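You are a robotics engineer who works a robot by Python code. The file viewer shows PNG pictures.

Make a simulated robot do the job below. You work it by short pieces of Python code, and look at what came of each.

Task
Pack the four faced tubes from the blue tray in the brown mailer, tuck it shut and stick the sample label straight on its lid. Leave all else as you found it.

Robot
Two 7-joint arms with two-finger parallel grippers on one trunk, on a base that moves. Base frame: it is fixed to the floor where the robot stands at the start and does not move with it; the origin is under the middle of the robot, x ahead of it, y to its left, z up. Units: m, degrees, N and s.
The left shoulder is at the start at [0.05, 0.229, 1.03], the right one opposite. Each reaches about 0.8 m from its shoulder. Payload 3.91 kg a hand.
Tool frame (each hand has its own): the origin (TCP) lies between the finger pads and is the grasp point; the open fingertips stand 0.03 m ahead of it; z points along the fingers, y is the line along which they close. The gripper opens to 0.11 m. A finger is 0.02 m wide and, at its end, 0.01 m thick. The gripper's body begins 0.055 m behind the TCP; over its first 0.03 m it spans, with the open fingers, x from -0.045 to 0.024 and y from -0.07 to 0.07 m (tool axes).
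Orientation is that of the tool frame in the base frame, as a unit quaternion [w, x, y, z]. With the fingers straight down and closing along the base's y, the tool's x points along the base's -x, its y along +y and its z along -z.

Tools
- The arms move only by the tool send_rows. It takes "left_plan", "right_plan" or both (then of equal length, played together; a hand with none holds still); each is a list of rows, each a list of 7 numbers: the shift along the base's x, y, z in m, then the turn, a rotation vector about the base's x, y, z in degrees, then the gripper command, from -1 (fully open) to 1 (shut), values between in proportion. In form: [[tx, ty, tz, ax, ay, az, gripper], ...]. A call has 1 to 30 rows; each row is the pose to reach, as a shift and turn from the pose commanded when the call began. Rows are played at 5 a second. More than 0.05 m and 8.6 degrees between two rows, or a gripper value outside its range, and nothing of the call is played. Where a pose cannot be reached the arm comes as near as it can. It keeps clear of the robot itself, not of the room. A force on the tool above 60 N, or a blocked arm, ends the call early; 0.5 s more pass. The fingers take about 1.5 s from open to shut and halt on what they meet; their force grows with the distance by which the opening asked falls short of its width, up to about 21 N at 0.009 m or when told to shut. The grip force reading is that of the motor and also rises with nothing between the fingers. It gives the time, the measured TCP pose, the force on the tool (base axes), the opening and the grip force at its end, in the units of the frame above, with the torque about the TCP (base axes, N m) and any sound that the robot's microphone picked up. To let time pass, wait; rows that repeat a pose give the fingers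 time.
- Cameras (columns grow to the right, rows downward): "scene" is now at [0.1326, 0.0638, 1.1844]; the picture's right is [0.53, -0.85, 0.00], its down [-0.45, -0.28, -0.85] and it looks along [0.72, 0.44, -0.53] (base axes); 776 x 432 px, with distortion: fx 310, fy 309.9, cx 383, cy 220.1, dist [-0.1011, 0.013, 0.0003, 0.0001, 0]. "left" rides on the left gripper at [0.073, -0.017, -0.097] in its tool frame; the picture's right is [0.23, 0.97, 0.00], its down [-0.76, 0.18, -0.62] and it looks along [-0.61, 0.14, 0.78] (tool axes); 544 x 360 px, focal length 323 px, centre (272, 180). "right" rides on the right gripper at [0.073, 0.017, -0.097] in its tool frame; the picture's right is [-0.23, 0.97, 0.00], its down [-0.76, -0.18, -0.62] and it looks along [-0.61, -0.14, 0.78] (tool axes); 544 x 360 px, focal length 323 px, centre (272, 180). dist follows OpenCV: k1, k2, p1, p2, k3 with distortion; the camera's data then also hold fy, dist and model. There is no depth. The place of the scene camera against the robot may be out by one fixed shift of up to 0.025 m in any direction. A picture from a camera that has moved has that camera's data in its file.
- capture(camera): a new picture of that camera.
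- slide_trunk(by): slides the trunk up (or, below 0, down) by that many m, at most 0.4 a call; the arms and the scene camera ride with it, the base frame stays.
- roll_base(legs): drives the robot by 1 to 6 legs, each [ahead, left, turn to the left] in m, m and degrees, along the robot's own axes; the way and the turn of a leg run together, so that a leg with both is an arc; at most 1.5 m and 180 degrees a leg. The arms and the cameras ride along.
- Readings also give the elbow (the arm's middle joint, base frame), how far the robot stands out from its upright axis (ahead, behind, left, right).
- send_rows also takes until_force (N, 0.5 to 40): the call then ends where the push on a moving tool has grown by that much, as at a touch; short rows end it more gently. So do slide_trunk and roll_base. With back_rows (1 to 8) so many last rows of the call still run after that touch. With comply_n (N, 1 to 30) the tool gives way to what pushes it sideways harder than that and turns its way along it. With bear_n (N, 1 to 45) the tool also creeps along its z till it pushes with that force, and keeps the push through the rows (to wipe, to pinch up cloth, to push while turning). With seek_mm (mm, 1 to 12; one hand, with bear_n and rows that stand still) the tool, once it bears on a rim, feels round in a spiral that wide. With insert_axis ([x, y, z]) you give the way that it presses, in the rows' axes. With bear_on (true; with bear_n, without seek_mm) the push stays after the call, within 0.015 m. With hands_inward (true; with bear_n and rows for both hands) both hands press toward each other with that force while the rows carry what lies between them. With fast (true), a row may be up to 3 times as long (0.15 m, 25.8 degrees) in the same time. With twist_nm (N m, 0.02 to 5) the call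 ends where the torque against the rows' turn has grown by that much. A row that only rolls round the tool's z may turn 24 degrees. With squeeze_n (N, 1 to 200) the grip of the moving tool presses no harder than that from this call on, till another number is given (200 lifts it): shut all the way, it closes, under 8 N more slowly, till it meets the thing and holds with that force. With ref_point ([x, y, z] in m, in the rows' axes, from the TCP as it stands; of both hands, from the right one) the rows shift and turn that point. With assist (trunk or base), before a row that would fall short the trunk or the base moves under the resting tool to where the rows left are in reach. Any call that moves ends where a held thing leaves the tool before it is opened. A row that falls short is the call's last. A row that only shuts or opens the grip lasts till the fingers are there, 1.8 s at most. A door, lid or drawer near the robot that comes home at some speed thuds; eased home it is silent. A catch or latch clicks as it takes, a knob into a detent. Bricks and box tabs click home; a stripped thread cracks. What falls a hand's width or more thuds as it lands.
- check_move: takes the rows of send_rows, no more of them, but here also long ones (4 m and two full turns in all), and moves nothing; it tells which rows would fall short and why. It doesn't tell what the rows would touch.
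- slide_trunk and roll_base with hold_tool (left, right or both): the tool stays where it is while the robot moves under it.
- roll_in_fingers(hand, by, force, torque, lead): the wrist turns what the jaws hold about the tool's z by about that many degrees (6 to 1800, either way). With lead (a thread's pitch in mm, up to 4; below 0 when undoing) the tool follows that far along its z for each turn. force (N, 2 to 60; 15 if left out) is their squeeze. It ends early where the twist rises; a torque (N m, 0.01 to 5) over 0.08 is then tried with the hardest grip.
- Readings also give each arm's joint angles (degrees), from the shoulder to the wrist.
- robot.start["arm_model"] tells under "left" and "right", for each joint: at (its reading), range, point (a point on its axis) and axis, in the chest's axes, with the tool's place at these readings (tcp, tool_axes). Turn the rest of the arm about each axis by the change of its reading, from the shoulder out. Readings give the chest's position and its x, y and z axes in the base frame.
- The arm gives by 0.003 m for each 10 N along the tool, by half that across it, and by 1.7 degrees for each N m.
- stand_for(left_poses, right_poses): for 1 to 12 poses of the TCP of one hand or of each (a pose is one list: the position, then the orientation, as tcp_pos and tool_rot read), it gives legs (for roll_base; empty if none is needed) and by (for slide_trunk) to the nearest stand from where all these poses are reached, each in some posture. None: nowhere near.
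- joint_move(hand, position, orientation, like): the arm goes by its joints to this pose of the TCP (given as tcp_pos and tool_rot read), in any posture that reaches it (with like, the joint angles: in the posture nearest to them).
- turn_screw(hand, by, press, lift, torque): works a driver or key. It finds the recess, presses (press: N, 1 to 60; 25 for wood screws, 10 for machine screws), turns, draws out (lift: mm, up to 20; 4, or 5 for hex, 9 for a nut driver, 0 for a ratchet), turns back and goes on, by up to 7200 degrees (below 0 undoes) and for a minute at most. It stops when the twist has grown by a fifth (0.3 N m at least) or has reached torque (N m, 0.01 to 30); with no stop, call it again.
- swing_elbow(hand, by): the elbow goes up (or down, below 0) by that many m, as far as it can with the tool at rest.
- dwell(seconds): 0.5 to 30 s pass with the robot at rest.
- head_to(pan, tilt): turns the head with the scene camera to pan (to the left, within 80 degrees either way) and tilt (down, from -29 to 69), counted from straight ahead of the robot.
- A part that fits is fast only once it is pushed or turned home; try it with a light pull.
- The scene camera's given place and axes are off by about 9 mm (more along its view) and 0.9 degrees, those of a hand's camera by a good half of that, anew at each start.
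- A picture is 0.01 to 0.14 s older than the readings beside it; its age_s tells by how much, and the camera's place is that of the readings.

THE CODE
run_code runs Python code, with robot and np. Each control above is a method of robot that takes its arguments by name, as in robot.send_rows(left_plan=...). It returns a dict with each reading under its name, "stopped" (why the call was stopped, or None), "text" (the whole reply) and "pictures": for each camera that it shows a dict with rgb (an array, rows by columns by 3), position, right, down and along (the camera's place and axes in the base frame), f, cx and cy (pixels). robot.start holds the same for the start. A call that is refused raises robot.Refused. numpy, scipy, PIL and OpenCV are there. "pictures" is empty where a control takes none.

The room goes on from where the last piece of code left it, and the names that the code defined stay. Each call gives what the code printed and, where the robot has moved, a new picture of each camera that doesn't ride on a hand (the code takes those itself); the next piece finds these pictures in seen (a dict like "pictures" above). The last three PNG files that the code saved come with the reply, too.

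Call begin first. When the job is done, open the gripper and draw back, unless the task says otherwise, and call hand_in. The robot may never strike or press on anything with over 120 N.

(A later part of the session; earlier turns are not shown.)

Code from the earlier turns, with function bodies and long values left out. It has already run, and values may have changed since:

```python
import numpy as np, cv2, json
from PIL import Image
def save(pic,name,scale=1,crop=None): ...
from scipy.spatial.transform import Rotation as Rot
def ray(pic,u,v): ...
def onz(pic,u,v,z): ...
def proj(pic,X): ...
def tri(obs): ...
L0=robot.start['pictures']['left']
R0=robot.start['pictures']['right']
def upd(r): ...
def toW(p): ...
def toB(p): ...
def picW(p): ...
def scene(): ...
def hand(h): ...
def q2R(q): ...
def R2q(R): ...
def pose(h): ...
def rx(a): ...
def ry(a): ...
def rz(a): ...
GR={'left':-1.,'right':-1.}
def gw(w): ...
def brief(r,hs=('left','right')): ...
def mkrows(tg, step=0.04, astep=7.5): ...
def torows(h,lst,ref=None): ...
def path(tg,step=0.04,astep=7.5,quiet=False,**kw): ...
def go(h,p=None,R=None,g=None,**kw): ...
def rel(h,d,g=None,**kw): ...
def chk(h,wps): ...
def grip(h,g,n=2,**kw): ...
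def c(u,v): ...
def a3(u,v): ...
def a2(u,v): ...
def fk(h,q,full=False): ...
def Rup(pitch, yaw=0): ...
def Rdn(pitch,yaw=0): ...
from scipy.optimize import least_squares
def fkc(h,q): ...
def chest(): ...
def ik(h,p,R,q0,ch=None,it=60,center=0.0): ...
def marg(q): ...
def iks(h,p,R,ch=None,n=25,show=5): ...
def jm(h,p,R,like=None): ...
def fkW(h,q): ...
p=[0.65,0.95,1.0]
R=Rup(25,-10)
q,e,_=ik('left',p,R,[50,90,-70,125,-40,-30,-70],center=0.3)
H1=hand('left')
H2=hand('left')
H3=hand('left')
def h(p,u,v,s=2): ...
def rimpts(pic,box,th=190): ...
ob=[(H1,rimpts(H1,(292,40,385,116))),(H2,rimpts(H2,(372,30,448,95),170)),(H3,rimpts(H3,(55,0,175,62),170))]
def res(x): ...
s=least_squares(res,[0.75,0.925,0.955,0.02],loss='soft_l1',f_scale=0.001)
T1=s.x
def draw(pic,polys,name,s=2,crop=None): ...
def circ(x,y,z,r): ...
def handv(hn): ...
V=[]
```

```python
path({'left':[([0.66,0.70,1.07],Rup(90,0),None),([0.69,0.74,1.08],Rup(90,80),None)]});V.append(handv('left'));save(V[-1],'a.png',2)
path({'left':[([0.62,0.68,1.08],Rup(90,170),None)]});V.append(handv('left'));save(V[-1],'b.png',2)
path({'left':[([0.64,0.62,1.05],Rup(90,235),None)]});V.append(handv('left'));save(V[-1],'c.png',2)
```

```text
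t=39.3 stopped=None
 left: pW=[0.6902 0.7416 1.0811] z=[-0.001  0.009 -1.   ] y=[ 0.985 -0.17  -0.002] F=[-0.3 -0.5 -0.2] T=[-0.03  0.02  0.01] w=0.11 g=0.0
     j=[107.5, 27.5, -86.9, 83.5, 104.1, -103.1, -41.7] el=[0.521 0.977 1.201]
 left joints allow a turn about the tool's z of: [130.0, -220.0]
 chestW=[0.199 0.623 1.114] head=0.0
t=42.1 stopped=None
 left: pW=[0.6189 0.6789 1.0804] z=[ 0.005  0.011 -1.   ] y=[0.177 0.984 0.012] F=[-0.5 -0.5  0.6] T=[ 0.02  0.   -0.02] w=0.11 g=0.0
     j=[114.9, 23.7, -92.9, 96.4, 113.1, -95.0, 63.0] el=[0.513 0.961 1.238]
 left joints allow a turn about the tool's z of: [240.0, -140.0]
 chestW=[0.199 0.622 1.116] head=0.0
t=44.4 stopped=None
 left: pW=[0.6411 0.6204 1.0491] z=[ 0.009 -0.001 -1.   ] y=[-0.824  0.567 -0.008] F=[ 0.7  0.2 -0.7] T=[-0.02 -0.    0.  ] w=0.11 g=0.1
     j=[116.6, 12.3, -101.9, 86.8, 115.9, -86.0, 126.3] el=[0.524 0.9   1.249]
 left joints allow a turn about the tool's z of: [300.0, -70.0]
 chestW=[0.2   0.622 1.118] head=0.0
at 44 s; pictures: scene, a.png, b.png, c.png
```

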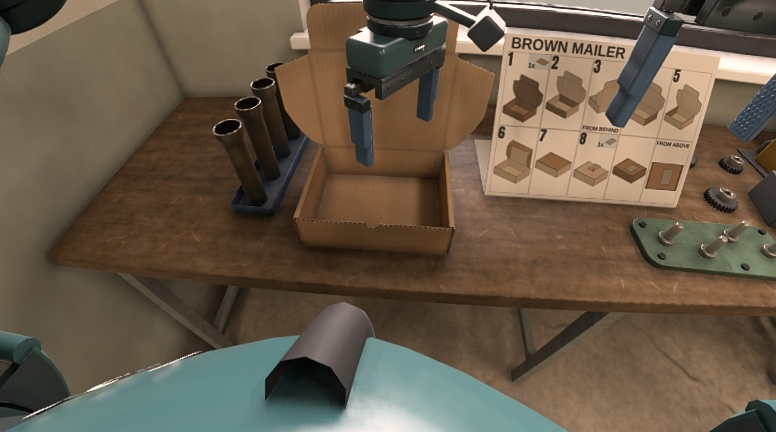

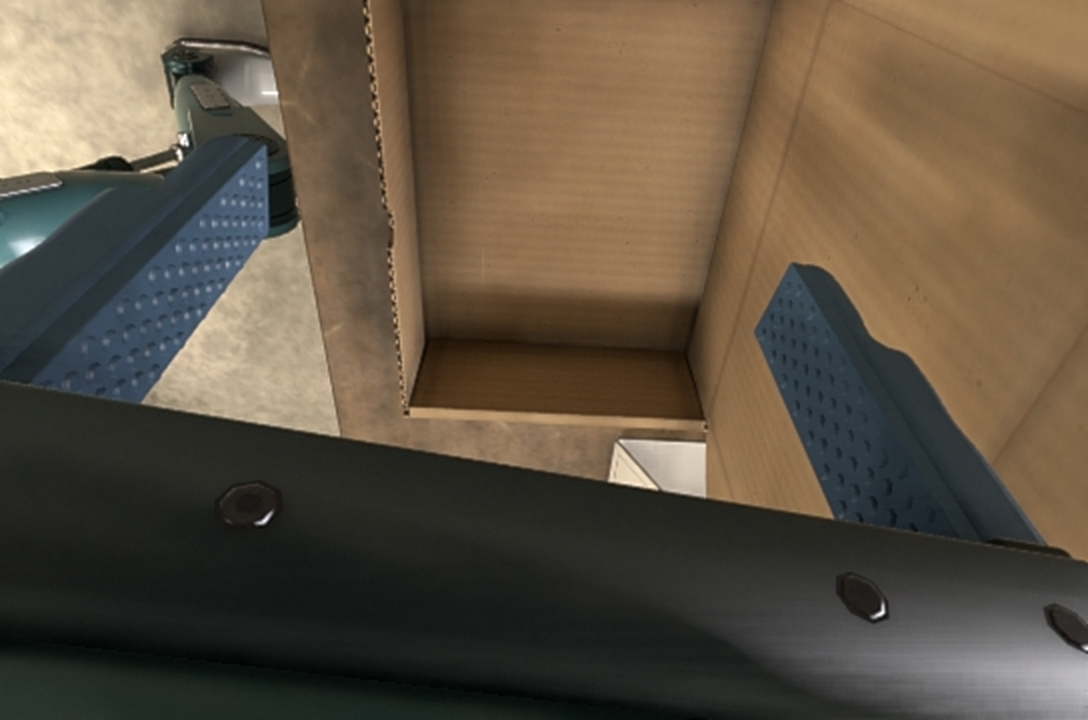

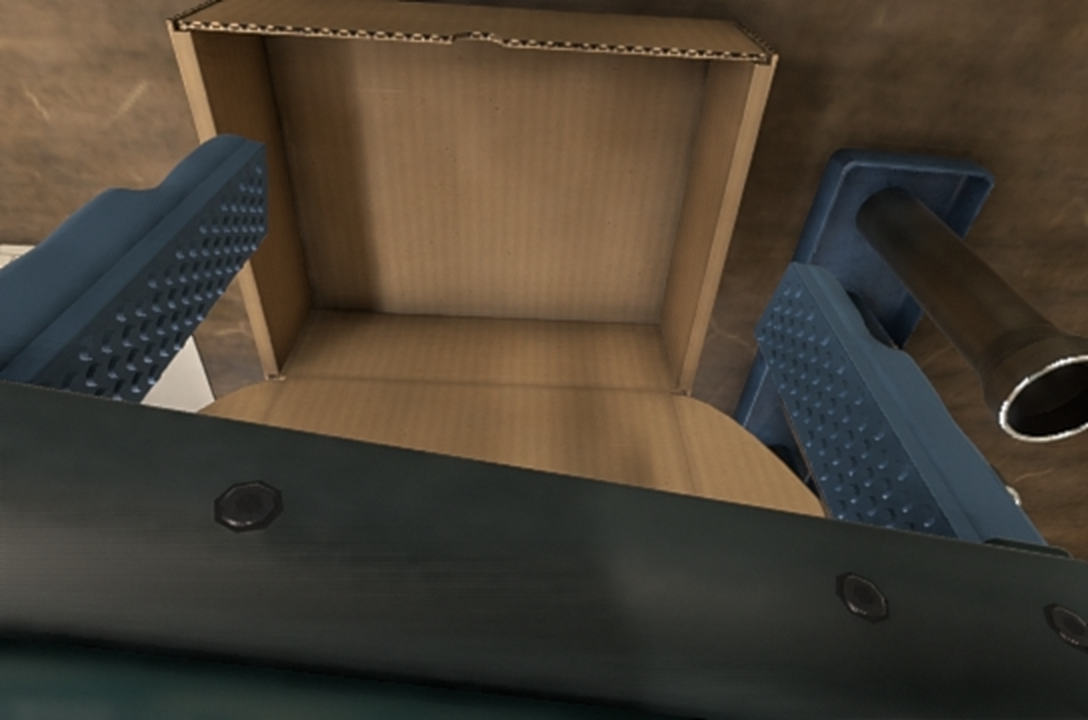

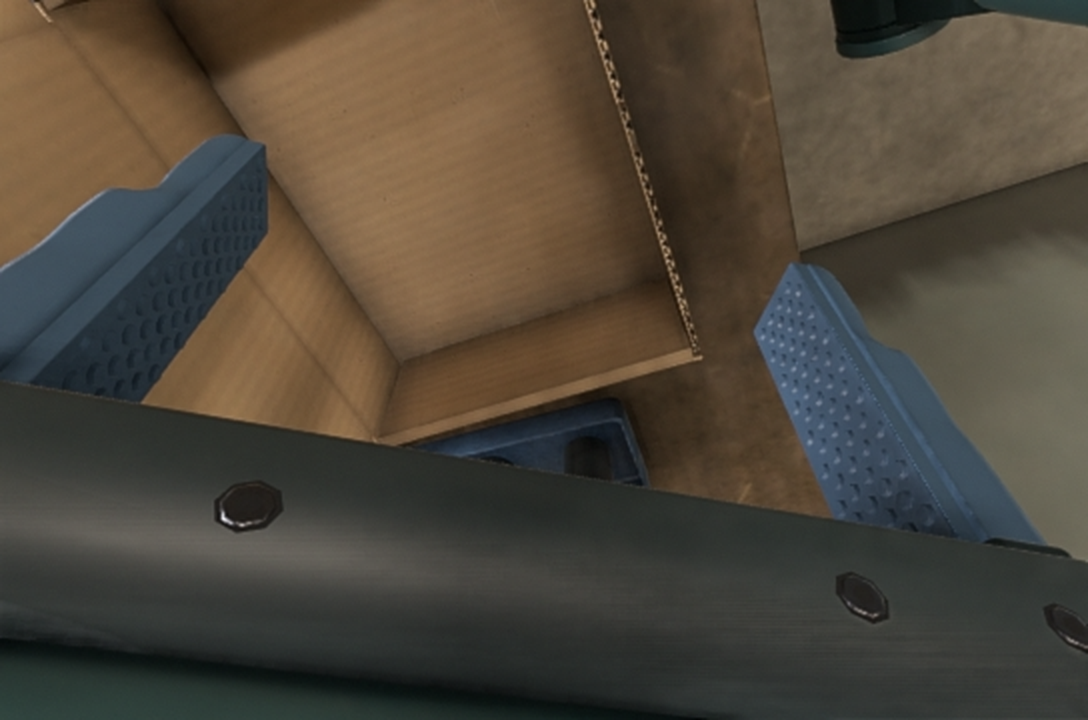

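```python
CAMT={}
for hn,P0 in(('left',L0),('right',R0)):
    tp=np.array(robot.start[hn+'_tcp_pos']);tR=q2R(robot.start[hn+'_tool_rot'])
    CAMT[hn]=(tR.T@(P0['position']-tp),tR.T@np.stack([P0['right'],P0['down'],P0['along']],1))
print(CAMT)
CAL={'left':np.zeros(6),'right':np.zeros(6),'scene':np.zeros(6)}
def corr(p,c):
    q=dict(p);Rc=np.stack([p['right'],p['down'],p['along']],1)
    q['position']=p['position']+Rc@c[:3];R2=Rc@Rot.from_rotvec(c[3:6]).as_matrix()
    q['right'],q['down'],q['along']=R2[:,0],R2[:,1],R2[:,2];return q
OB={'BLf':[h(V[0],257,60),h(V[2],660,323),h(V[3],400,362)],
'BRf':[h(V[0],704,10),h(V[1],687,352),h(V[2],314,309),h(H1,1057,288),h(H2,945,107),h(H3,950,188)],
'FLf':[h(V[0],321,416),h(V[3],668,275)],
'FRf':[h(V[0],741,346),h(V[1],426,340)],
'FRt':[h(V[1],404,417),h(V[2],167,21)],
'FLt':[h(V[2],778,56),h(V[3],702,358)],
'BRt':[h(V[1],704,432),h(V[2],268,379)],
'BLt':[h(V[2],691,395),h(H1,789,183),h(H3,594,63)],
'sp1':[h(V[0],562,247),h(V[1],535,215),h(V[2],398,171)],
'trayFR':[h(H1,647,458),h(H2,746,381),h(H3,423,370),h(V[2],838,154)],
'trayFL':[h(H1,468,454),h(H2,613,439),h(H3,222,361),h(V[2],990,176)],
'notch':[h(V[0],569,396),h(V[1],391,230),h(V[2],477,36),h(V[3],636,148)]}
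del OB['sp1']
def ba(OB,prior=(0.005,0.009),extra=None):
    ks=list(OB);X0=np.concatenate([tri(OB[k])[0] for k in ks])
    def f(x):
        c=x[:6];o=[c[:3]/prior[0],c[3:]/prior[1]]
        for i,k in enumerate(ks):
            for pic,u,v in OB[k]: o.append((proj(corr(pic,c),x[6+3*i:9+3*i])[0]-[u,v])/0.7)
        if extra: o.append(extra(c))
        return np.concatenate(o)
    s=least_squares(f,np.r_[np.zeros(6),X0],loss='soft_l1',x_scale=0.01)
    cov=np.linalg.inv(s.jac.T@s.jac)
    print('cal',s.x[:3],np.degrees(s.x[3:6]),'sd',np.sqrt(np.diag(cov))[:6],'rms',np.std(s.fun[6:])*0.7)
    for i,k in enumerate(ks): print(k,s.x[6+3*i:9+3*i],[np.round(proj(corr(pic,s.x[:6]),s.x[6+3*i:9+3*i])[0]-[u,v],1).tolist() for pic,u,v in OB[k]])
    return s.x[:6],{k:s.x[6+3*i:9+3*i] for i,k in enumerate(ks)}
cL,PTS=ba(OB)
def toolpic(hn,c=None):
    p,R=CAMT[hn];q={'position':p,'right':R[:,0],'down':R[:,1],'along':R[:,2],'f':322.6,'cx':272.,'cy':180.}
    return corr(q,CAL[hn] if c is None else c)
for c_ in (np.zeros(6),cL):
  tp=toolpic('left',c_)
  for (u,v,y) in[(266,143,-.055),(268,232,-.055),(795,263,.055),(757,330,.055)]:
    o,d=ray(*h(tp,u,v));print(o+d*(0.03-o[2])/d[2],o+d*(y-o[1])/d[1])
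```

```text
{'left': (array([ 0.0721, -0.0178, -0.0969]), array([[ 0.2263, -0.762 , -0.6067],
       [ 0.9741,  0.1769,  0.1413],
       [-0.0003, -0.6229,  0.7823]])), 'right': (array([ 0.0722,  0.0172, -0.0976]), array([[-0.2286, -0.7611, -0.6071],
       [ 0.9735, -0.1791, -0.142 ],
       [-0.0007, -0.6234,  0.7818]]))}
cal [0.0004 0.0075 0.0091] [ 0.8183  0.1455 -0.5852] sd [0.0013 0.0016 0.002  0.004  0.0034 0.0037] rms 1.513037802497807
BLf [0.8096 0.7763 0.8001] [[0.5, -0.0], [1.1, -0.1], [-0.3, 0.2]]
BRf [0.8083 0.5351 0.8062] [[-0.1, 0.8], [-0.4, -0.2], [-0.3, 0.3], [-0.2, -0.3], [-0.7, -0.0], [0.6, -0.5]]
FLf [0.6203 0.7791 0.7926] [[0.1, -1.1], [1.8, 0.0]]
FRf [0.624  0.5449 0.8235] [[0.0, -0.9], [-1.6, -0.2]]
FRt [0.6191 0.5243 0.8774] [[-0.3, -0.5], [-0.2, 0.3]]
FLt [0.617  0.7812 0.8765] [[-0.0, -0.1], [-0.1, 0.1]]
BRt [0.8071 0.5296 0.8827] [[-0.2, -0.4], [-0.2, 0.3]]
BLt [0.8099 0.7833 0.8757] [[0.4, -0.6], [-0.6, -0.1], [1.5, -0.2]]
trayFR [0.6824 0.8548 0.8144] [[0.3, 1.8], [-1.8, 0.1], [3.0, -0.0], [1.2, 3.3]]
trayFL [0.684  0.9416 0.8202] [[0.1, 0.2], [-0.2, 0.2], [0.7, -0.7], [0.7, -0.1]]
notch [0.618  0.653  0.8811] [[-0.5, 2.7], [-3.7, 0.1], [0.5, 2.6], [-1.9, -8.9]]
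[ 0.0149 -0.0611  0.03  ] [ 0.023  -0.055   0.0121]
[-0.0052 -0.0614  0.03  ] [ 0.0062 -0.055   0.0114]
[0.0136 0.0536 0.03  ] [0.0125 0.055  0.0326]
[-0.0055  0.0531  0.03  ] [-0.0075  0.055   0.0333]
[ 0.0062 -0.0575  0.03  ] [ 0.0094 -0.055   0.0228]
[-0.0132 -0.0575  0.03  ] [-0.0089 -0.055   0.0228]
[0.0065 0.0541 0.03  ] [0.0058 0.055  0.0316]
[-0.012   0.0538  0.03  ] [-0.0133  0.055   0.0322]
at 44 s; pictures: none, as the robot has not moved
```

```python
for k in('notch','FRf','FLf','trayFR','trayFL'): OB.pop(k)
FT={'left':[(266,143,[.0095,-.055,.03]),(268,232,[-.0095,-.055,.03]),(795,263,[.0095,.055,.03]),(757,330,[-.0095,.055,.03])]}
def fextra(hn):
    def e(c):
        tp=toolpic(hn,c);return np.concatenate([(proj(tp,X)[0]-h(tp,u,v)[1:])/2.0 for u,v,X in FT[hn]])
    return e
cL0,PTS=ba(OB)
cL,PTS=ba(OB,extra=fextra('left'));print(fextra('left')(cL)*2)
CAL['left']=cL
ob0=ob;ob=[(corr(p,cL),uv) for p,uv in ob0]+[(corr(V[2],cL),rimpts(V[2],(497,172,544,223),200))]
s=least_squares(res,[0.72,0.9,0.985,0.02],loss='soft_l1',f_scale=0.001);print(s.x,np.std(s.fun))
save(V[2],'a.png',5,(60,0,200,90));save(V[2],'b.png',5,(110,130,400,230))
```

```text
cal [0.0021 0.0048 0.0083] [ 0.4396 -0.0446 -0.8031] sd [0.002  0.0021 0.0022 0.0049 0.0046 0.0044] rms 0.4158882303738137
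BLf [0.8093 0.7762 0.8011] [[0.4, 0.0], [1.1, 0.0], [-0.2, 0.0]]
BRf [0.8093 0.535  0.8057] [[0.1, 0.4], [-0.0, -0.3], [-0.0, 0.1], [-0.4, 0.1], [-0.2, -0.3], [0.6, -0.3]]
FRt [0.6189 0.5239 0.8765] [[-0.5, -1.1], [-0.4, 0.4]]
FLt [0.6162 0.7814 0.8754] [[-0.1, -0.2], [-0.2, 0.2]]
BRt [0.8082 0.5292 0.882 ] [[-0.1, -0.3], [-0.2, 0.2]]
BLt [0.8098 0.7837 0.8767] [[0.4, 0.2], [-0.5, 0.2], [1.2, -0.1]]
cal [0.0038 0.0041 0.0086] [ 0.3753 -0.2839 -0.7171] sd [0.0007 0.0007 0.001  0.0021 0.0024 0.0036] rms 0.4247654297032647
BLf [0.8099 0.776  0.8004] [[0.3, 0.2], [1.0, 0.1], [-0.5, -0.0]]
BRf [0.8098 0.5339 0.8036] [[-0.0, 0.3], [0.2, -0.5], [-0.1, -0.1], [-0.1, 0.2], [-0.1, -0.4], [0.6, -0.2]]
FRt [0.6185 0.524  0.8751] [[-0.5, -1.7], [-0.4, 0.4]]
FLt [0.6163 0.782  0.8747] [[-0.1, -0.4], [-0.4, 0.4]]
BRt [0.8081 0.5289 0.8814] [[-0.1, -0.3], [-0.2, 0.3]]
BLt [0.8098 0.7834 0.8767] [[0.3, 0.3], [-0.4, 0.1], [0.7, 0.1]]
[ 0.8968 -0.3111  1.0604 -1.0225 -0.0824 -0.0325 -0.1267  1.3225]
[0.7192 0.8999 0.9781 0.0224] 0.0010861445484686553
at 44 s; pictures: a.png, b.png
```

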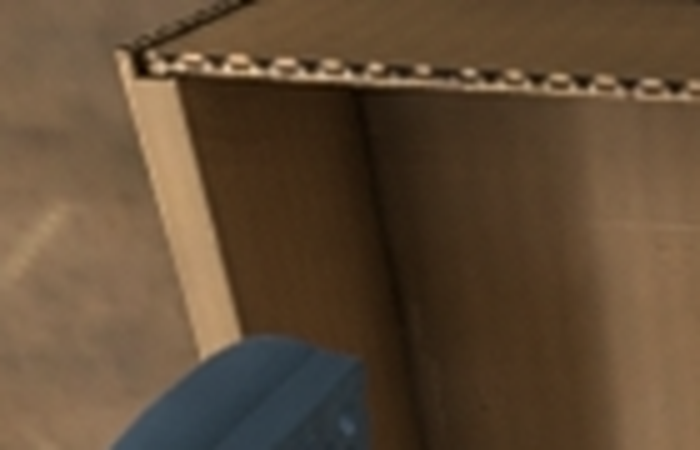

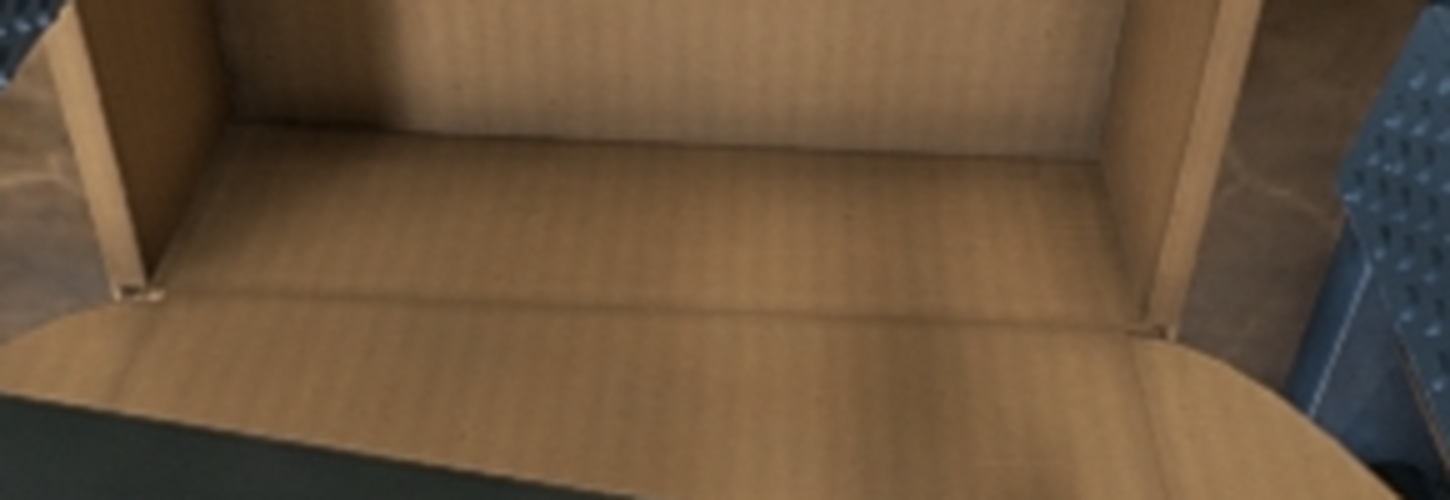

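```python
def hand(hn):
    p=corr(picW(robot.capture(camera=hn)['pictures'][hn]),CAL[hn]);p['tp'],p['tR']=pose(hn);p['h']=hn;return p
def handraw(hn):
    p=picW(robot.capture(camera=hn)['pictures'][hn]);p['tp'],p['tR']=pose(hn);p['h']=hn;return p
path({'left':[([0.70,0.655,1.0],Rdn(90),gw(0.03)),([0.715,0.655,0.855],Rdn(90),None)]})
go('left',[0.715,0.655,0.825],Rdn(90),step=0.003,until_force=2)
r=upd(robot.dwell(seconds=0.6));brief(r,['left'])
save(scene(),'a.png',3,(250,0,520,280))
go('left',[0.70,0.68,0.98],Rdn(90))
```

```text
t=47.3 stopped=None
 left: pW=[0.7149 0.6545 0.8561] z=[-0.006  0.001 -1.   ] y=[0.003 1.    0.001] F=[0.7 0.1 0.4] T=[-0.02 -0.02 -0.04] w=0.0304 g=0.1
     j=[92.4, 12.0, -107.5, 73.9, 97.5, -74.7, 60.4] el=[0.556 0.896 1.125]
 left joints allow a turn about the tool's z of: [230.0, -110.0]
 chestW=[0.2   0.622 1.118] head=0.0
t=49.8 stopped=stopped in row 10 (left hand): the force on the tool changed by as much as was asked; the commanded pose now lies on the row's line, as far along as the tool got
 left: pW=[0.7157 0.6576 0.8331] z=[-0.006  0.001 -1.   ] y=[0.001 1.    0.001] F=[ 0.2 -0.8  1. ] T=[ 0.03 -0.01  0.03] w=0.0303 g=0.1
     j=[90.0, 11.3, -109.0, 72.2, 96.4, -72.2, 59.9] el=[0.556 0.894 1.116]
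 left joints allow a turn about the tool's z of: [230.0, -110.0]
 stopped in row 10 (left hand): the force on the tool changed by as much as was asked; the commanded pose now lies on the row's line, as far along as the tool got
 chestW=[0.199 0.623 1.12 ] head=0.0
  !! left off target by 0.0086 m 0.3 deg
t=50.4 stopped=None
 left: pW=[0.7154 0.6575 0.8331] z=[ 0.002  0.002 -1.   ] y=[0.003 1.    0.002] F=[ 0.8 -0.8  0. ] T=[ 0.05 -0.02  0.01] w=0.0304 g=0.0
     j=[90.2, 11.4, -109.1, 72.8, 95.8, -71.9, 60.5] el=[0.557 0.891 1.114]
 left_mean force: [0.03, 0.47, 0.43]
 right_mean force: [0.09, 0.08, 0.12]
 chestW=[0.199 0.623 1.12 ] head=0.0
t=51.8 stopped=None
 left: pW=[0.6999 0.6773 0.9796] z=[-0.    -0.002 -1.   ] y=[-0.001  1.    -0.002] F=[-0.4 -0.5  0.1] T=[0.02 0.   0.04] w=0.0304 g=0.1
     j=[104.2, 18.9, -101.2, 82.4, 104.3, -85.4, 61.7] el=[0.544 0.931 1.188]
 left joints allow a turn about the tool's z of: [230.0, -130.0]
 chestW=[0.199 0.623 1.119] head=0.0
at 52 s; pictures: scene, a.png
```

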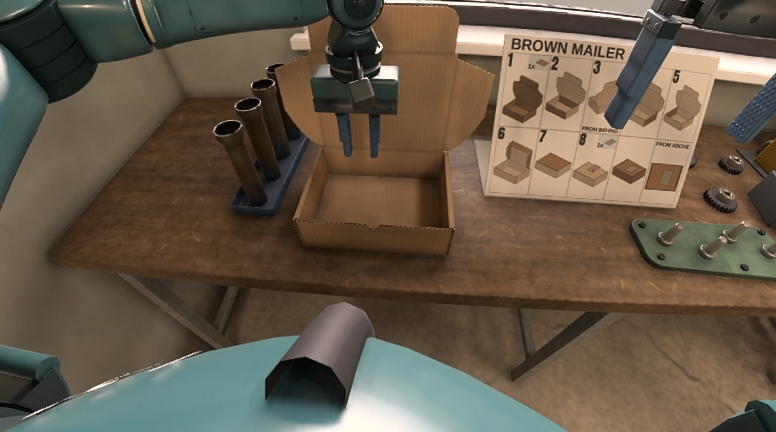

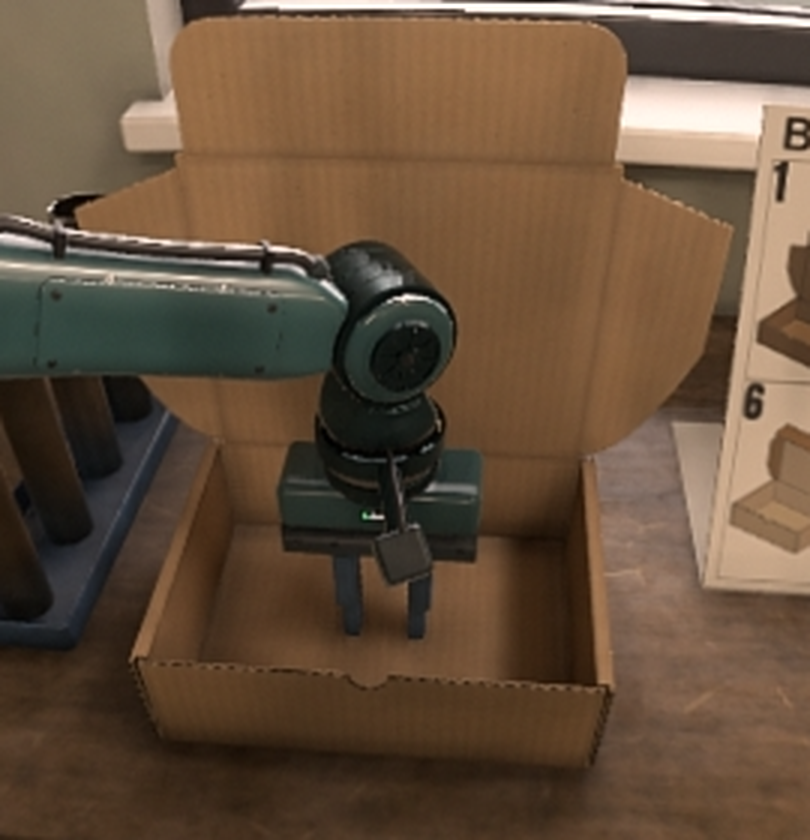

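```python
PIT=8;YW=-20
Rp=Rup(PIT,YW);zt=Rp[:,2]
TUB=[np.array([0.7192,0.8999]),np.array([0.792,0.896]),np.array([0.866,0.894]),np.array([0.938,0.892])]
def pickp(xy,back=0,z=0.895): return np.array([xy[0],xy[1],z])-(0.015+back)*zt
wps=[([0.67,0.70,1.03],Rup(90,90)),([0.66,0.72,1.05],Rup(80,0)),([0.64,0.86,1.06],Rup(40,-15)),([0.64,0.93,0.98],Rup(20,-20)),(pickp(TUB[0],0.06),Rp)]
chk('left',wps)
path({'left':[(p,R,gw(0.07)) for p,R in wps]})
H=hand('left')
draw(H,[circ(*TUB[0],z,0.018) for z in(0.803,0.85,0.895)]+[circ(*t,0.803,0.018) for t in TUB[1:]],'a.png')
```

```text
left hand would fall short: row 2, 3, 4, 5 (row 2: joint 3, 7 at its end (1 is at the shoulder); short by 0.005 m and 50.0 degrees; another posture of the arm reaches the last pose; with assist the robot looks for a place from which the rows are in reach)
t=60.6 stopped=None
 left: pW=[0.6472 0.9266 0.9039] z=[ 0.93  -0.337 -0.144] y=[-0.34  -0.94   0.003] F=[ 0.4  0.6 -1.5] T=[-0.02  0.05  0.02] w=0.0703 g=0.1
     j=[79.3, 85.0, -121.3, 123.6, -65.9, -35.4, -41.2] el=[0.294 1.158 1.106]
 left joints allow a turn about the tool's z of: [130.0, -210.0]
 chestW=[0.199 0.622 1.121] head=0.0
at 61 s; pictures: scene, a.png
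```

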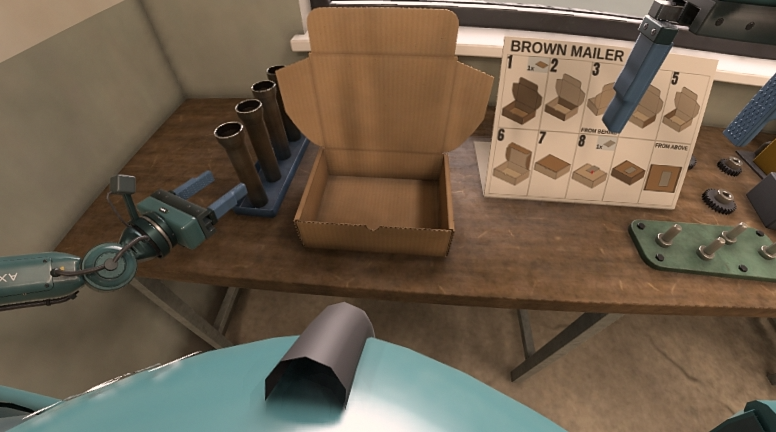

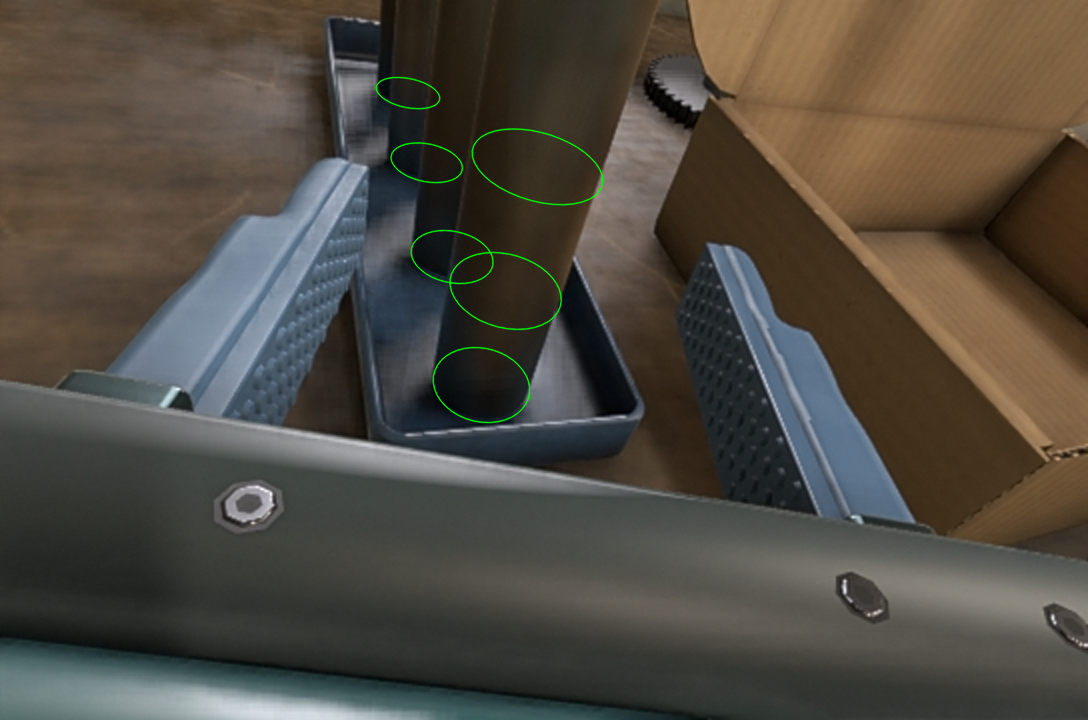

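```python
def err(hn,p,R): return np.linalg.norm(pose(hn)[0]-p),np.degrees(Rot.from_matrix(pose(hn)[1]@R.T).magnitude())
def fix(hn,p,R,tol=0.0008,n=2):
    for i in range(n):
        e,a=err(hn,p,R)
        if e<tol and a<0.5: break
        go(hn,p,R,quiet=True)
    print('fix',hn,pose(hn)[0],np.round(err(hn,p,R),4))
p=pickp(TUB[0]);go('left',p,Rp,step=0.015,quiet=True);fix('left',p,Rp)
grip('left',gw(0.042));grip('left',1,n=4)
GP=pose('left')
save(hand('left'),'a.png',1.5)
rel('left',[0,0,0.04],step=0.01)
r=upd(robot.dwell(seconds=0.8));brief(r,['left'])
save(hand('left'),'b.png',1.5)
```

```text
!! left off target by 0.0032 m 0.4 deg
fix left [0.7059 0.9054 0.8954] [0.0019 0.5734]
t=64.2 stopped=None
 left: pW=[0.7059 0.9054 0.8954] z=[ 0.928 -0.347 -0.134] y=[-0.35  -0.937 -0.001] F=[ 0.1 -0.3  1.3] T=[0.03 0.03 0.02] w=0.0425 g=0.1
     j=[78.5, 73.5, -117.7, 114.2, -60.1, -36.0, -41.5] el=[0.352 1.146 1.093]
 left_mean force: [-0.12, -0.09, -0.11]
 right_mean force: [0.06, -0.11, -0.06]
 left joints allow a turn about the tool's z of: [140.0, -220.0]
 chestW=[0.199 0.622 1.121] head=0.0
t=65.6 stopped=None
 left: pW=[0.7059 0.9052 0.8955] z=[ 0.928 -0.347 -0.134] y=[-0.35  -0.937 -0.001] F=[-0.6 -0.4  0.6] T=[-0.03  0.05 -0.01] w=0.0356 g=20.4
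     j=[78.5, 73.5, -117.7, 114.3, -60.1, -36.0, -41.5] el=[0.352 1.146 1.093]
 left_mean force: [0.32, -0.07, 0.02]
 right_mean force: [0.03, 0.05, 0.26]
 left joints allow a turn about the tool's z of: [140.0, -220.0]
 chestW=[0.199 0.622 1.121] head=0.0
t=66.9 stopped=None
 left: pW=[0.7061 0.9078 0.9366] z=[ 0.928 -0.347 -0.138] y=[-0.35  -0.937 -0.001] F=[-1.7  1.  -3.2] T=[0.01 0.04 0.  ] w=0.0356 g=20.6
     j=[83.3, 77.6, -115.5, 119.1, -51.3, -31.0, -49.1] el=[0.332 1.15  1.102]
 left joints allow a turn about the tool's z of: [130.0, -230.0]
 chestW=[0.2   0.622 1.121] head=0.0
t=67.7 stopped=None
 left: pW=[0.7063 0.9069 0.9361] z=[ 0.928 -0.347 -0.138] y=[-0.35  -0.937 -0.001] F=[ 0.4 -0.1 -3.3] T=[0.01 0.04 0.  ] w=0.0356 g=21.3
     j=[83.2, 77.5, -115.5, 118.9, -51.6, -31.0, -48.8] el=[0.332 1.15  1.102]
 left_mean force: [-0.22, 0.14, -2.96]
 right_mean force: [-0.04, 0.23, -0.11]
 chestW=[0.199 0.622 1.121] head=0.0
at 68 s; pictures: scene, a.png, b.png
```

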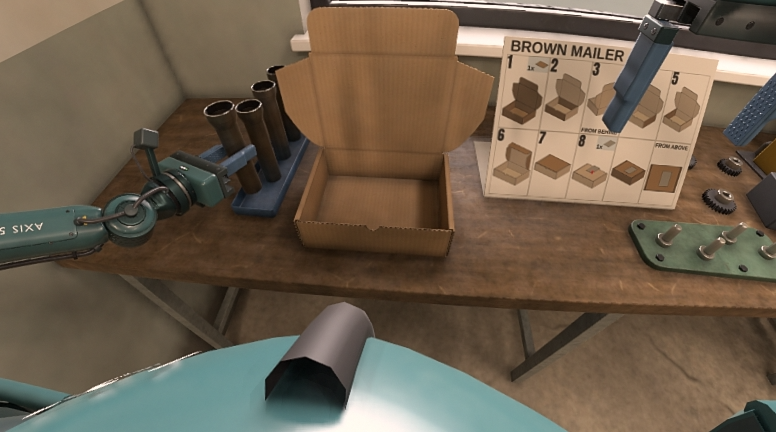

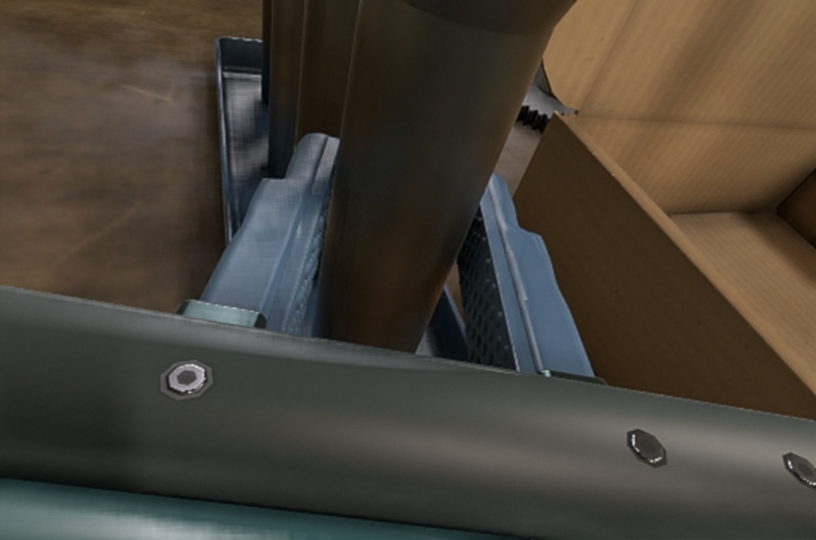

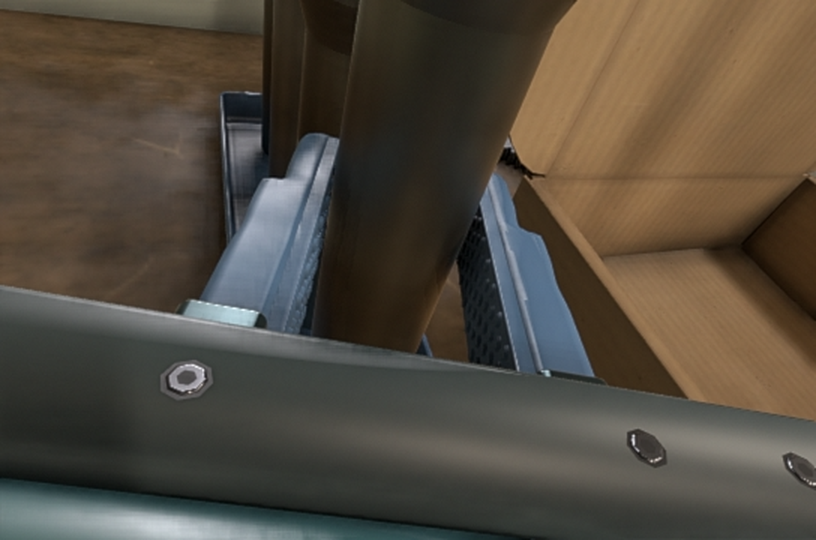

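```python
def chk(hn,wps,verbose=True):
    rows=torows(hn,[(np.array(p,float),R,GR[hn]) for p,R in wps])
    r=robot.check_move(**{hn+'_plan':rows});ok='every row is in reach' in r['text']
    if verbose or not ok: print(r['text'])
    return ok
def safe(hn,wps,g=None,**kw):
    if not chk(hn,wps,False): raise RuntimeError('short')
    return path({hn:[(p,R,g) for p,R in wps]},**kw)
wps1=[([0.68,0.90,0.98],Rup(20,-20)),([0.66,0.80,1.02],Rup(45,-15)),([0.67,0.70,1.01],Rup(75,10)),([0.67,0.66,1.0],Rup(88,90)),([0.68,0.62,0.98],Rdn(84))]
chk('left',wps1)
```

```text
left hand would fall short: row 5 (row 5: joint 7 at its end (1 is at the shoulder); short by 0.015 m and 95.0 degrees; another posture of the arm reaches the last pose; with assist the robot looks for a place from which the rows are in reach)
at 68 s; pictures: scene
```

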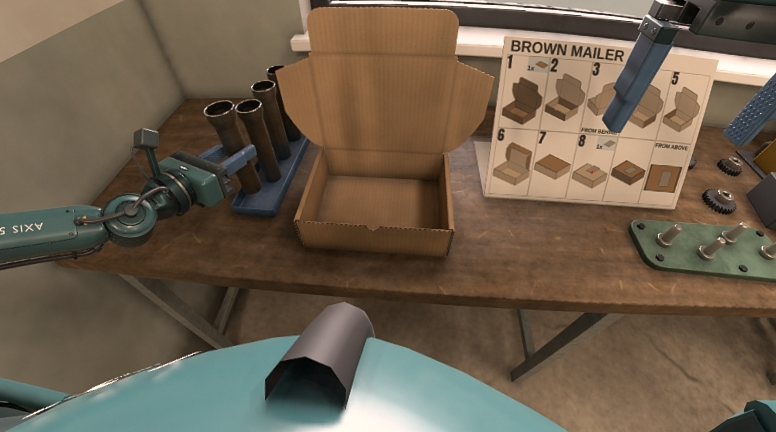

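```python
safe('left',[([0.68,0.88,0.98],Rup(15,-15)),([0.66,0.80,1.01],Rup(40,-10)),([0.67,0.69,1.0],Rup(75,0))],step=0.03,astep=6)
for s in(1,-1): chk('left',[([0.67,0.66,1.0],Rup(88,90*s)),([0.68,0.62,0.98],Rdn(84))])
```

```text
t=70.9 stopped=None
 left: pW=[0.6689 0.6881 0.9987] z=[ 0.263  0.001 -0.965] y=[ 0.004 -1.    -0.   ] F=[ 0.7  1.1 -2.5] T=[ 0.02  0.02 -0.02] w=0.0353 g=21.1
     j=[114.5, 25.1, -108.1, 103.4, 95.2, -74.5, -103.4] el=[0.515 0.967 1.235]
 left joints allow a turn about the tool's z of: [60.0, -280.0]
 chestW=[0.199 0.622 1.122] head=0.0
every row is in reach
left hand would fall short: row 1, 2 (row 1: joint 7 at its end (1 is at the shoulder); short by 0.009 m and 28.0 degrees; another posture of the arm reaches the last pose; with assist the robot looks for a place from which the rows are in reach)
at 71 s; pictures: scene
```

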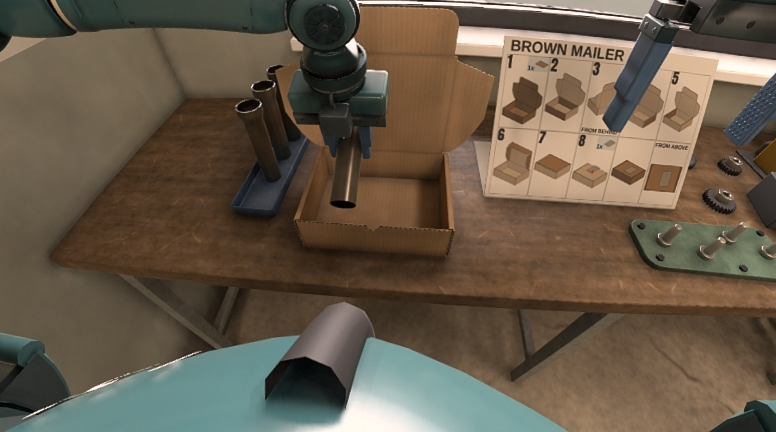

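```python
def setgrasp(xy):
    global Gt,At
    p,R=GP;G=np.array([xy[0],xy[1],0.]);G[2]=p[2]+R[2,2]*0.015
    Gt=R.T@(G-p);Gt[1]=0;At=R.T@np.array([0,0,-1.]);print('G tool',Gt,'axis',At,'h',G[2]-0.803)
    return G[2]-0.803
HG=setgrasp(TUB[0])
def tubepolys(hn='left'):
    p,R=pose(hn);G=p+R@Gt;a=R@At;u=R[:,1];v=np.cross(a,u);t=np.linspace(0,2*np.pi,40)[:,None]
    return [G+a*s+r*(np.cos(t)*u+np.sin(t)*v) for s,r in((HG,0.018),(0,0.018),(HG-0.175,0.0235))]
BOXT=[[0.620,0.533,0.876],[0.809,0.536,0.876],[0.809,0.776,0.876],[0.619,0.773,0.876],[0.620,0.533,0.876]]
BOXF=[[x,y,0.803] for x,y,z in BOXT]
Rq=Rdn(84,0.5)
def placep(x,y,z): return np.array([x,y,z])-Rq@Gt
LANES=[0.5755,0.628,0.6805,0.733]
safe('left',[([0.67,0.66,1.0],Rup(88,90)),([0.68,0.60,0.98],Rq),(placep(0.705,LANES[0],0.915),Rq)],step=0.03,astep=7)
H=hand('left');draw(H,tubepolys()+[BOXT,BOXF],'a.png')
S=scene();draw(S,tubepolys()+[BOXT,BOXF],'b.png',4,(270,60,500,280))
```

```text
G tool [-0.0001  0.      0.0145] axis [-0.991   0.0007  0.1341] h 0.09048910136500365
left hand would fall short: row 2, 3 (row 2: joint 7 at its end (1 is at the shoulder); short by 0.027 m and 111.0 degrees; another posture of the arm reaches the last pose; with assist the robot looks for a place from which the rows are in reach)
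Traceback (most recent call last):
  File "code23", line 16, in <module>
    safe('left',[([0.67,0.66,1.0],Rup(88,90)),([0.68,0.60,0.98],Rq),(placep(0.705,LANES[0],0.915),Rq)],step=0.03,astep=7)
    ~~~~^^^^^^^^^^^^^^^^^^^^^^^^^^^^^^^^^^^^^^^^^^^^^^^^^^^^^^^^^^^^^^^^^^^^^^^^^^^^^^^^^^^^^^^^^^^^^^^^^^^^^^^^^^^^^^^^^
  File "code21", line 8, in safe
    if not chk(hn,wps,False): raise RuntimeError('short')
                              ^^^^^^^^^^^^^^^^^^^^^^^^^^^
RuntimeError: short
at 71 s; pictures: scene
```

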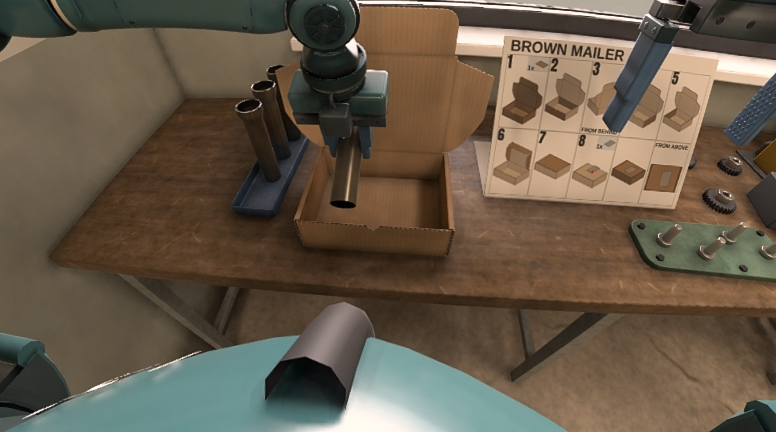

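```python
def torows(hn,lst,ref=None):
    p0,R0=pose(hn) if ref is None else ref
    out=[];prev=np.zeros(3)
    for p,R,g in lst:
        rv=np.degrees(Rot.from_matrix(R@R0.T).as_rotvec());n=np.linalg.norm(rv)
        if n>90:
            alt=rv*(1-360/n)
            if np.linalg.norm(alt-prev)<np.linalg.norm(rv-prev): rv=alt
        prev=rv
        out.append([*map(float,toB(p-p0)),*map(float,toB(rv)),float(g)])
    return out
safe('left',[([0.67,0.66,1.0],Rup(88,90))],step=0.03,astep=7,quiet=True)
safe('left',[([0.68,0.60,0.98],Rq),(placep(0.705,LANES[0],0.915),Rq)],step=0.03,astep=7)
H=hand('left');draw(H,tubepolys()+[BOXT,BOXF],'a.png')
S=scene();draw(S,tubepolys()+[BOXT,BOXF],'b.png',4,(270,60,500,280))
```

```text
t=77.5 stopped=None
 left: pW=[0.7021 0.5752 0.9282] z=[ 0.101 -0.    -0.995] y=[ 0.  1. -0.] F=[-0.9  0.3 -3.2] T=[-0.02  0.01 -0.01] w=0.0353 g=20.8
     j=[113.0, -3.8, -124.7, 73.1, 119.9, -63.3, 64.3] el=[0.541 0.814 1.232]
 left joints allow a turn about the tool's z of: [240.0, -120.0]
 chestW=[0.2   0.623 1.12 ] head=0.0
at 77 s; pictures: scene, a.png, b.png
```

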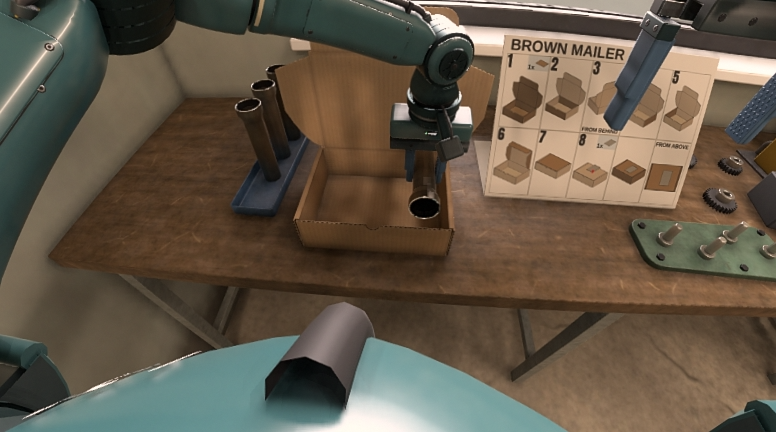

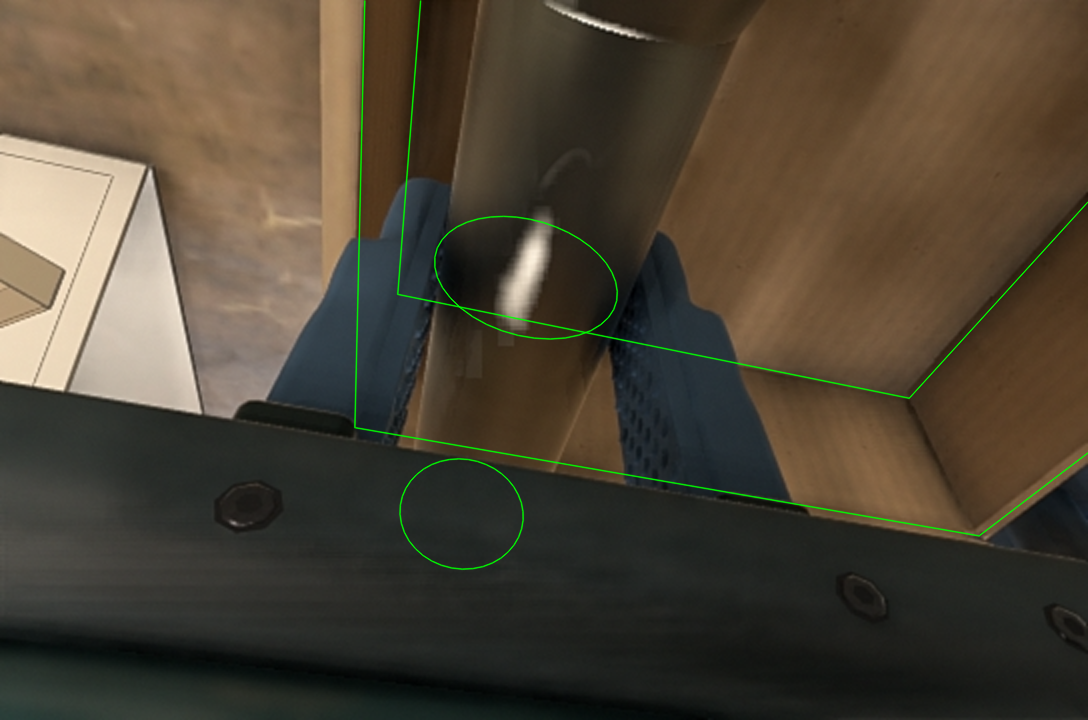

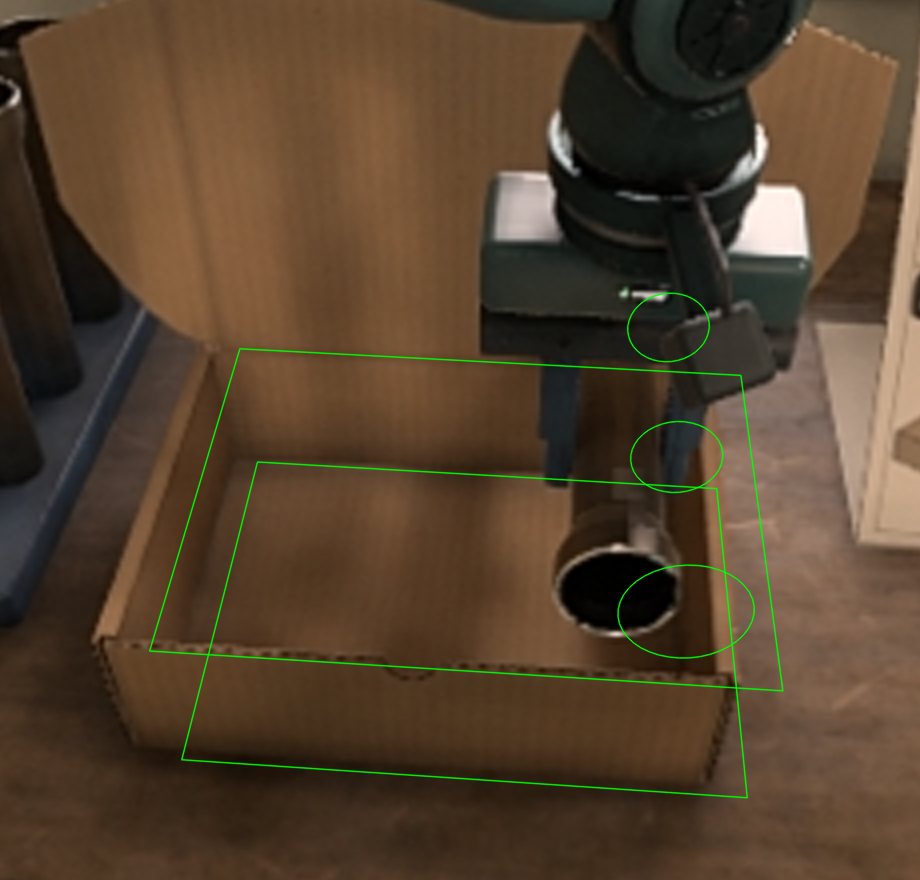

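```python
tp_=tubepolys();p,R=pose('left')
KP=[(PTS['FLt'],93,640),(PTS['FRt'],738,678),(PTS['BLt'],205,343),([0.6165,0.782,0.80],135,742),([0.6185,0.524,0.80],712,783),([0.809,0.776,0.803],237,458),(p+R@[0.01,0.023,0.03],557,487),(tp_[2][:-1].mean(0),618,590)]
def f(c): return np.concatenate([proj(corr(S,c),np.array(X))[0]-[(u+.5)/4-.5+270,(v+.5)/4-.5+60] for X,u,v in KP]+[c[:3]/0.025*0.7,c[3:]/0.016*0.7])
s=least_squares(f,np.zeros(6),x_scale=0.01);print(s.x,s.fun.round(1));CAL['scene']=s.x
def scene(): return corr(picW(robot.capture(camera='scene')['pictures']['scene']),CAL['scene'])
p=placep(0.7115,LANES[0],0.905);go('left',p,Rq,quiet=True);fix('left',p,Rq)
go('left',placep(0.7115,LANES[0],0.835),Rq,step=0.005,until_force=3)
S=scene();draw(S,tubepolys()+[BOXT,BOXF],'b.png',4,(270,60,500,280))
H=hand('left');draw(H,tubepolys()+[BOXT,BOXF],'a.png')
```

```text
[ 0.0315  0.0099 -0.0242  0.0047 -0.0231 -0.0016] [ 0.4 -0.9  0.2 -0.7 -0.8  0.5 -0.2  0.4 -0.1 -0.  -0.1 -0.4  0.8  0.2
 -0.4  0.9  0.9  0.3 -0.7  0.2 -1.  -0.1]
fix left [0.7107 0.5756 0.9194] [0.0008 0.1994]
t=82.6 stopped=None
 left: pW=[0.7086 0.5751 0.8484] z=[ 0.11  -0.008 -0.994] y=[-0.007  1.    -0.008] F=[ 0.1  0.3 -2.3] T=[0.01 0.01 0.01] w=0.0353 g=20.8
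     j=[101.6, -4.5, -124.8, 69.4, 109.6, -59.4, 67.4] el=[0.553 0.811 1.172]
 left joints allow a turn about the tool's z of: [240.0, -110.0]
 chestW=[0.199 0.623 1.119] head=0.0
at 83 s; pictures: scene, b.png, a.png
```

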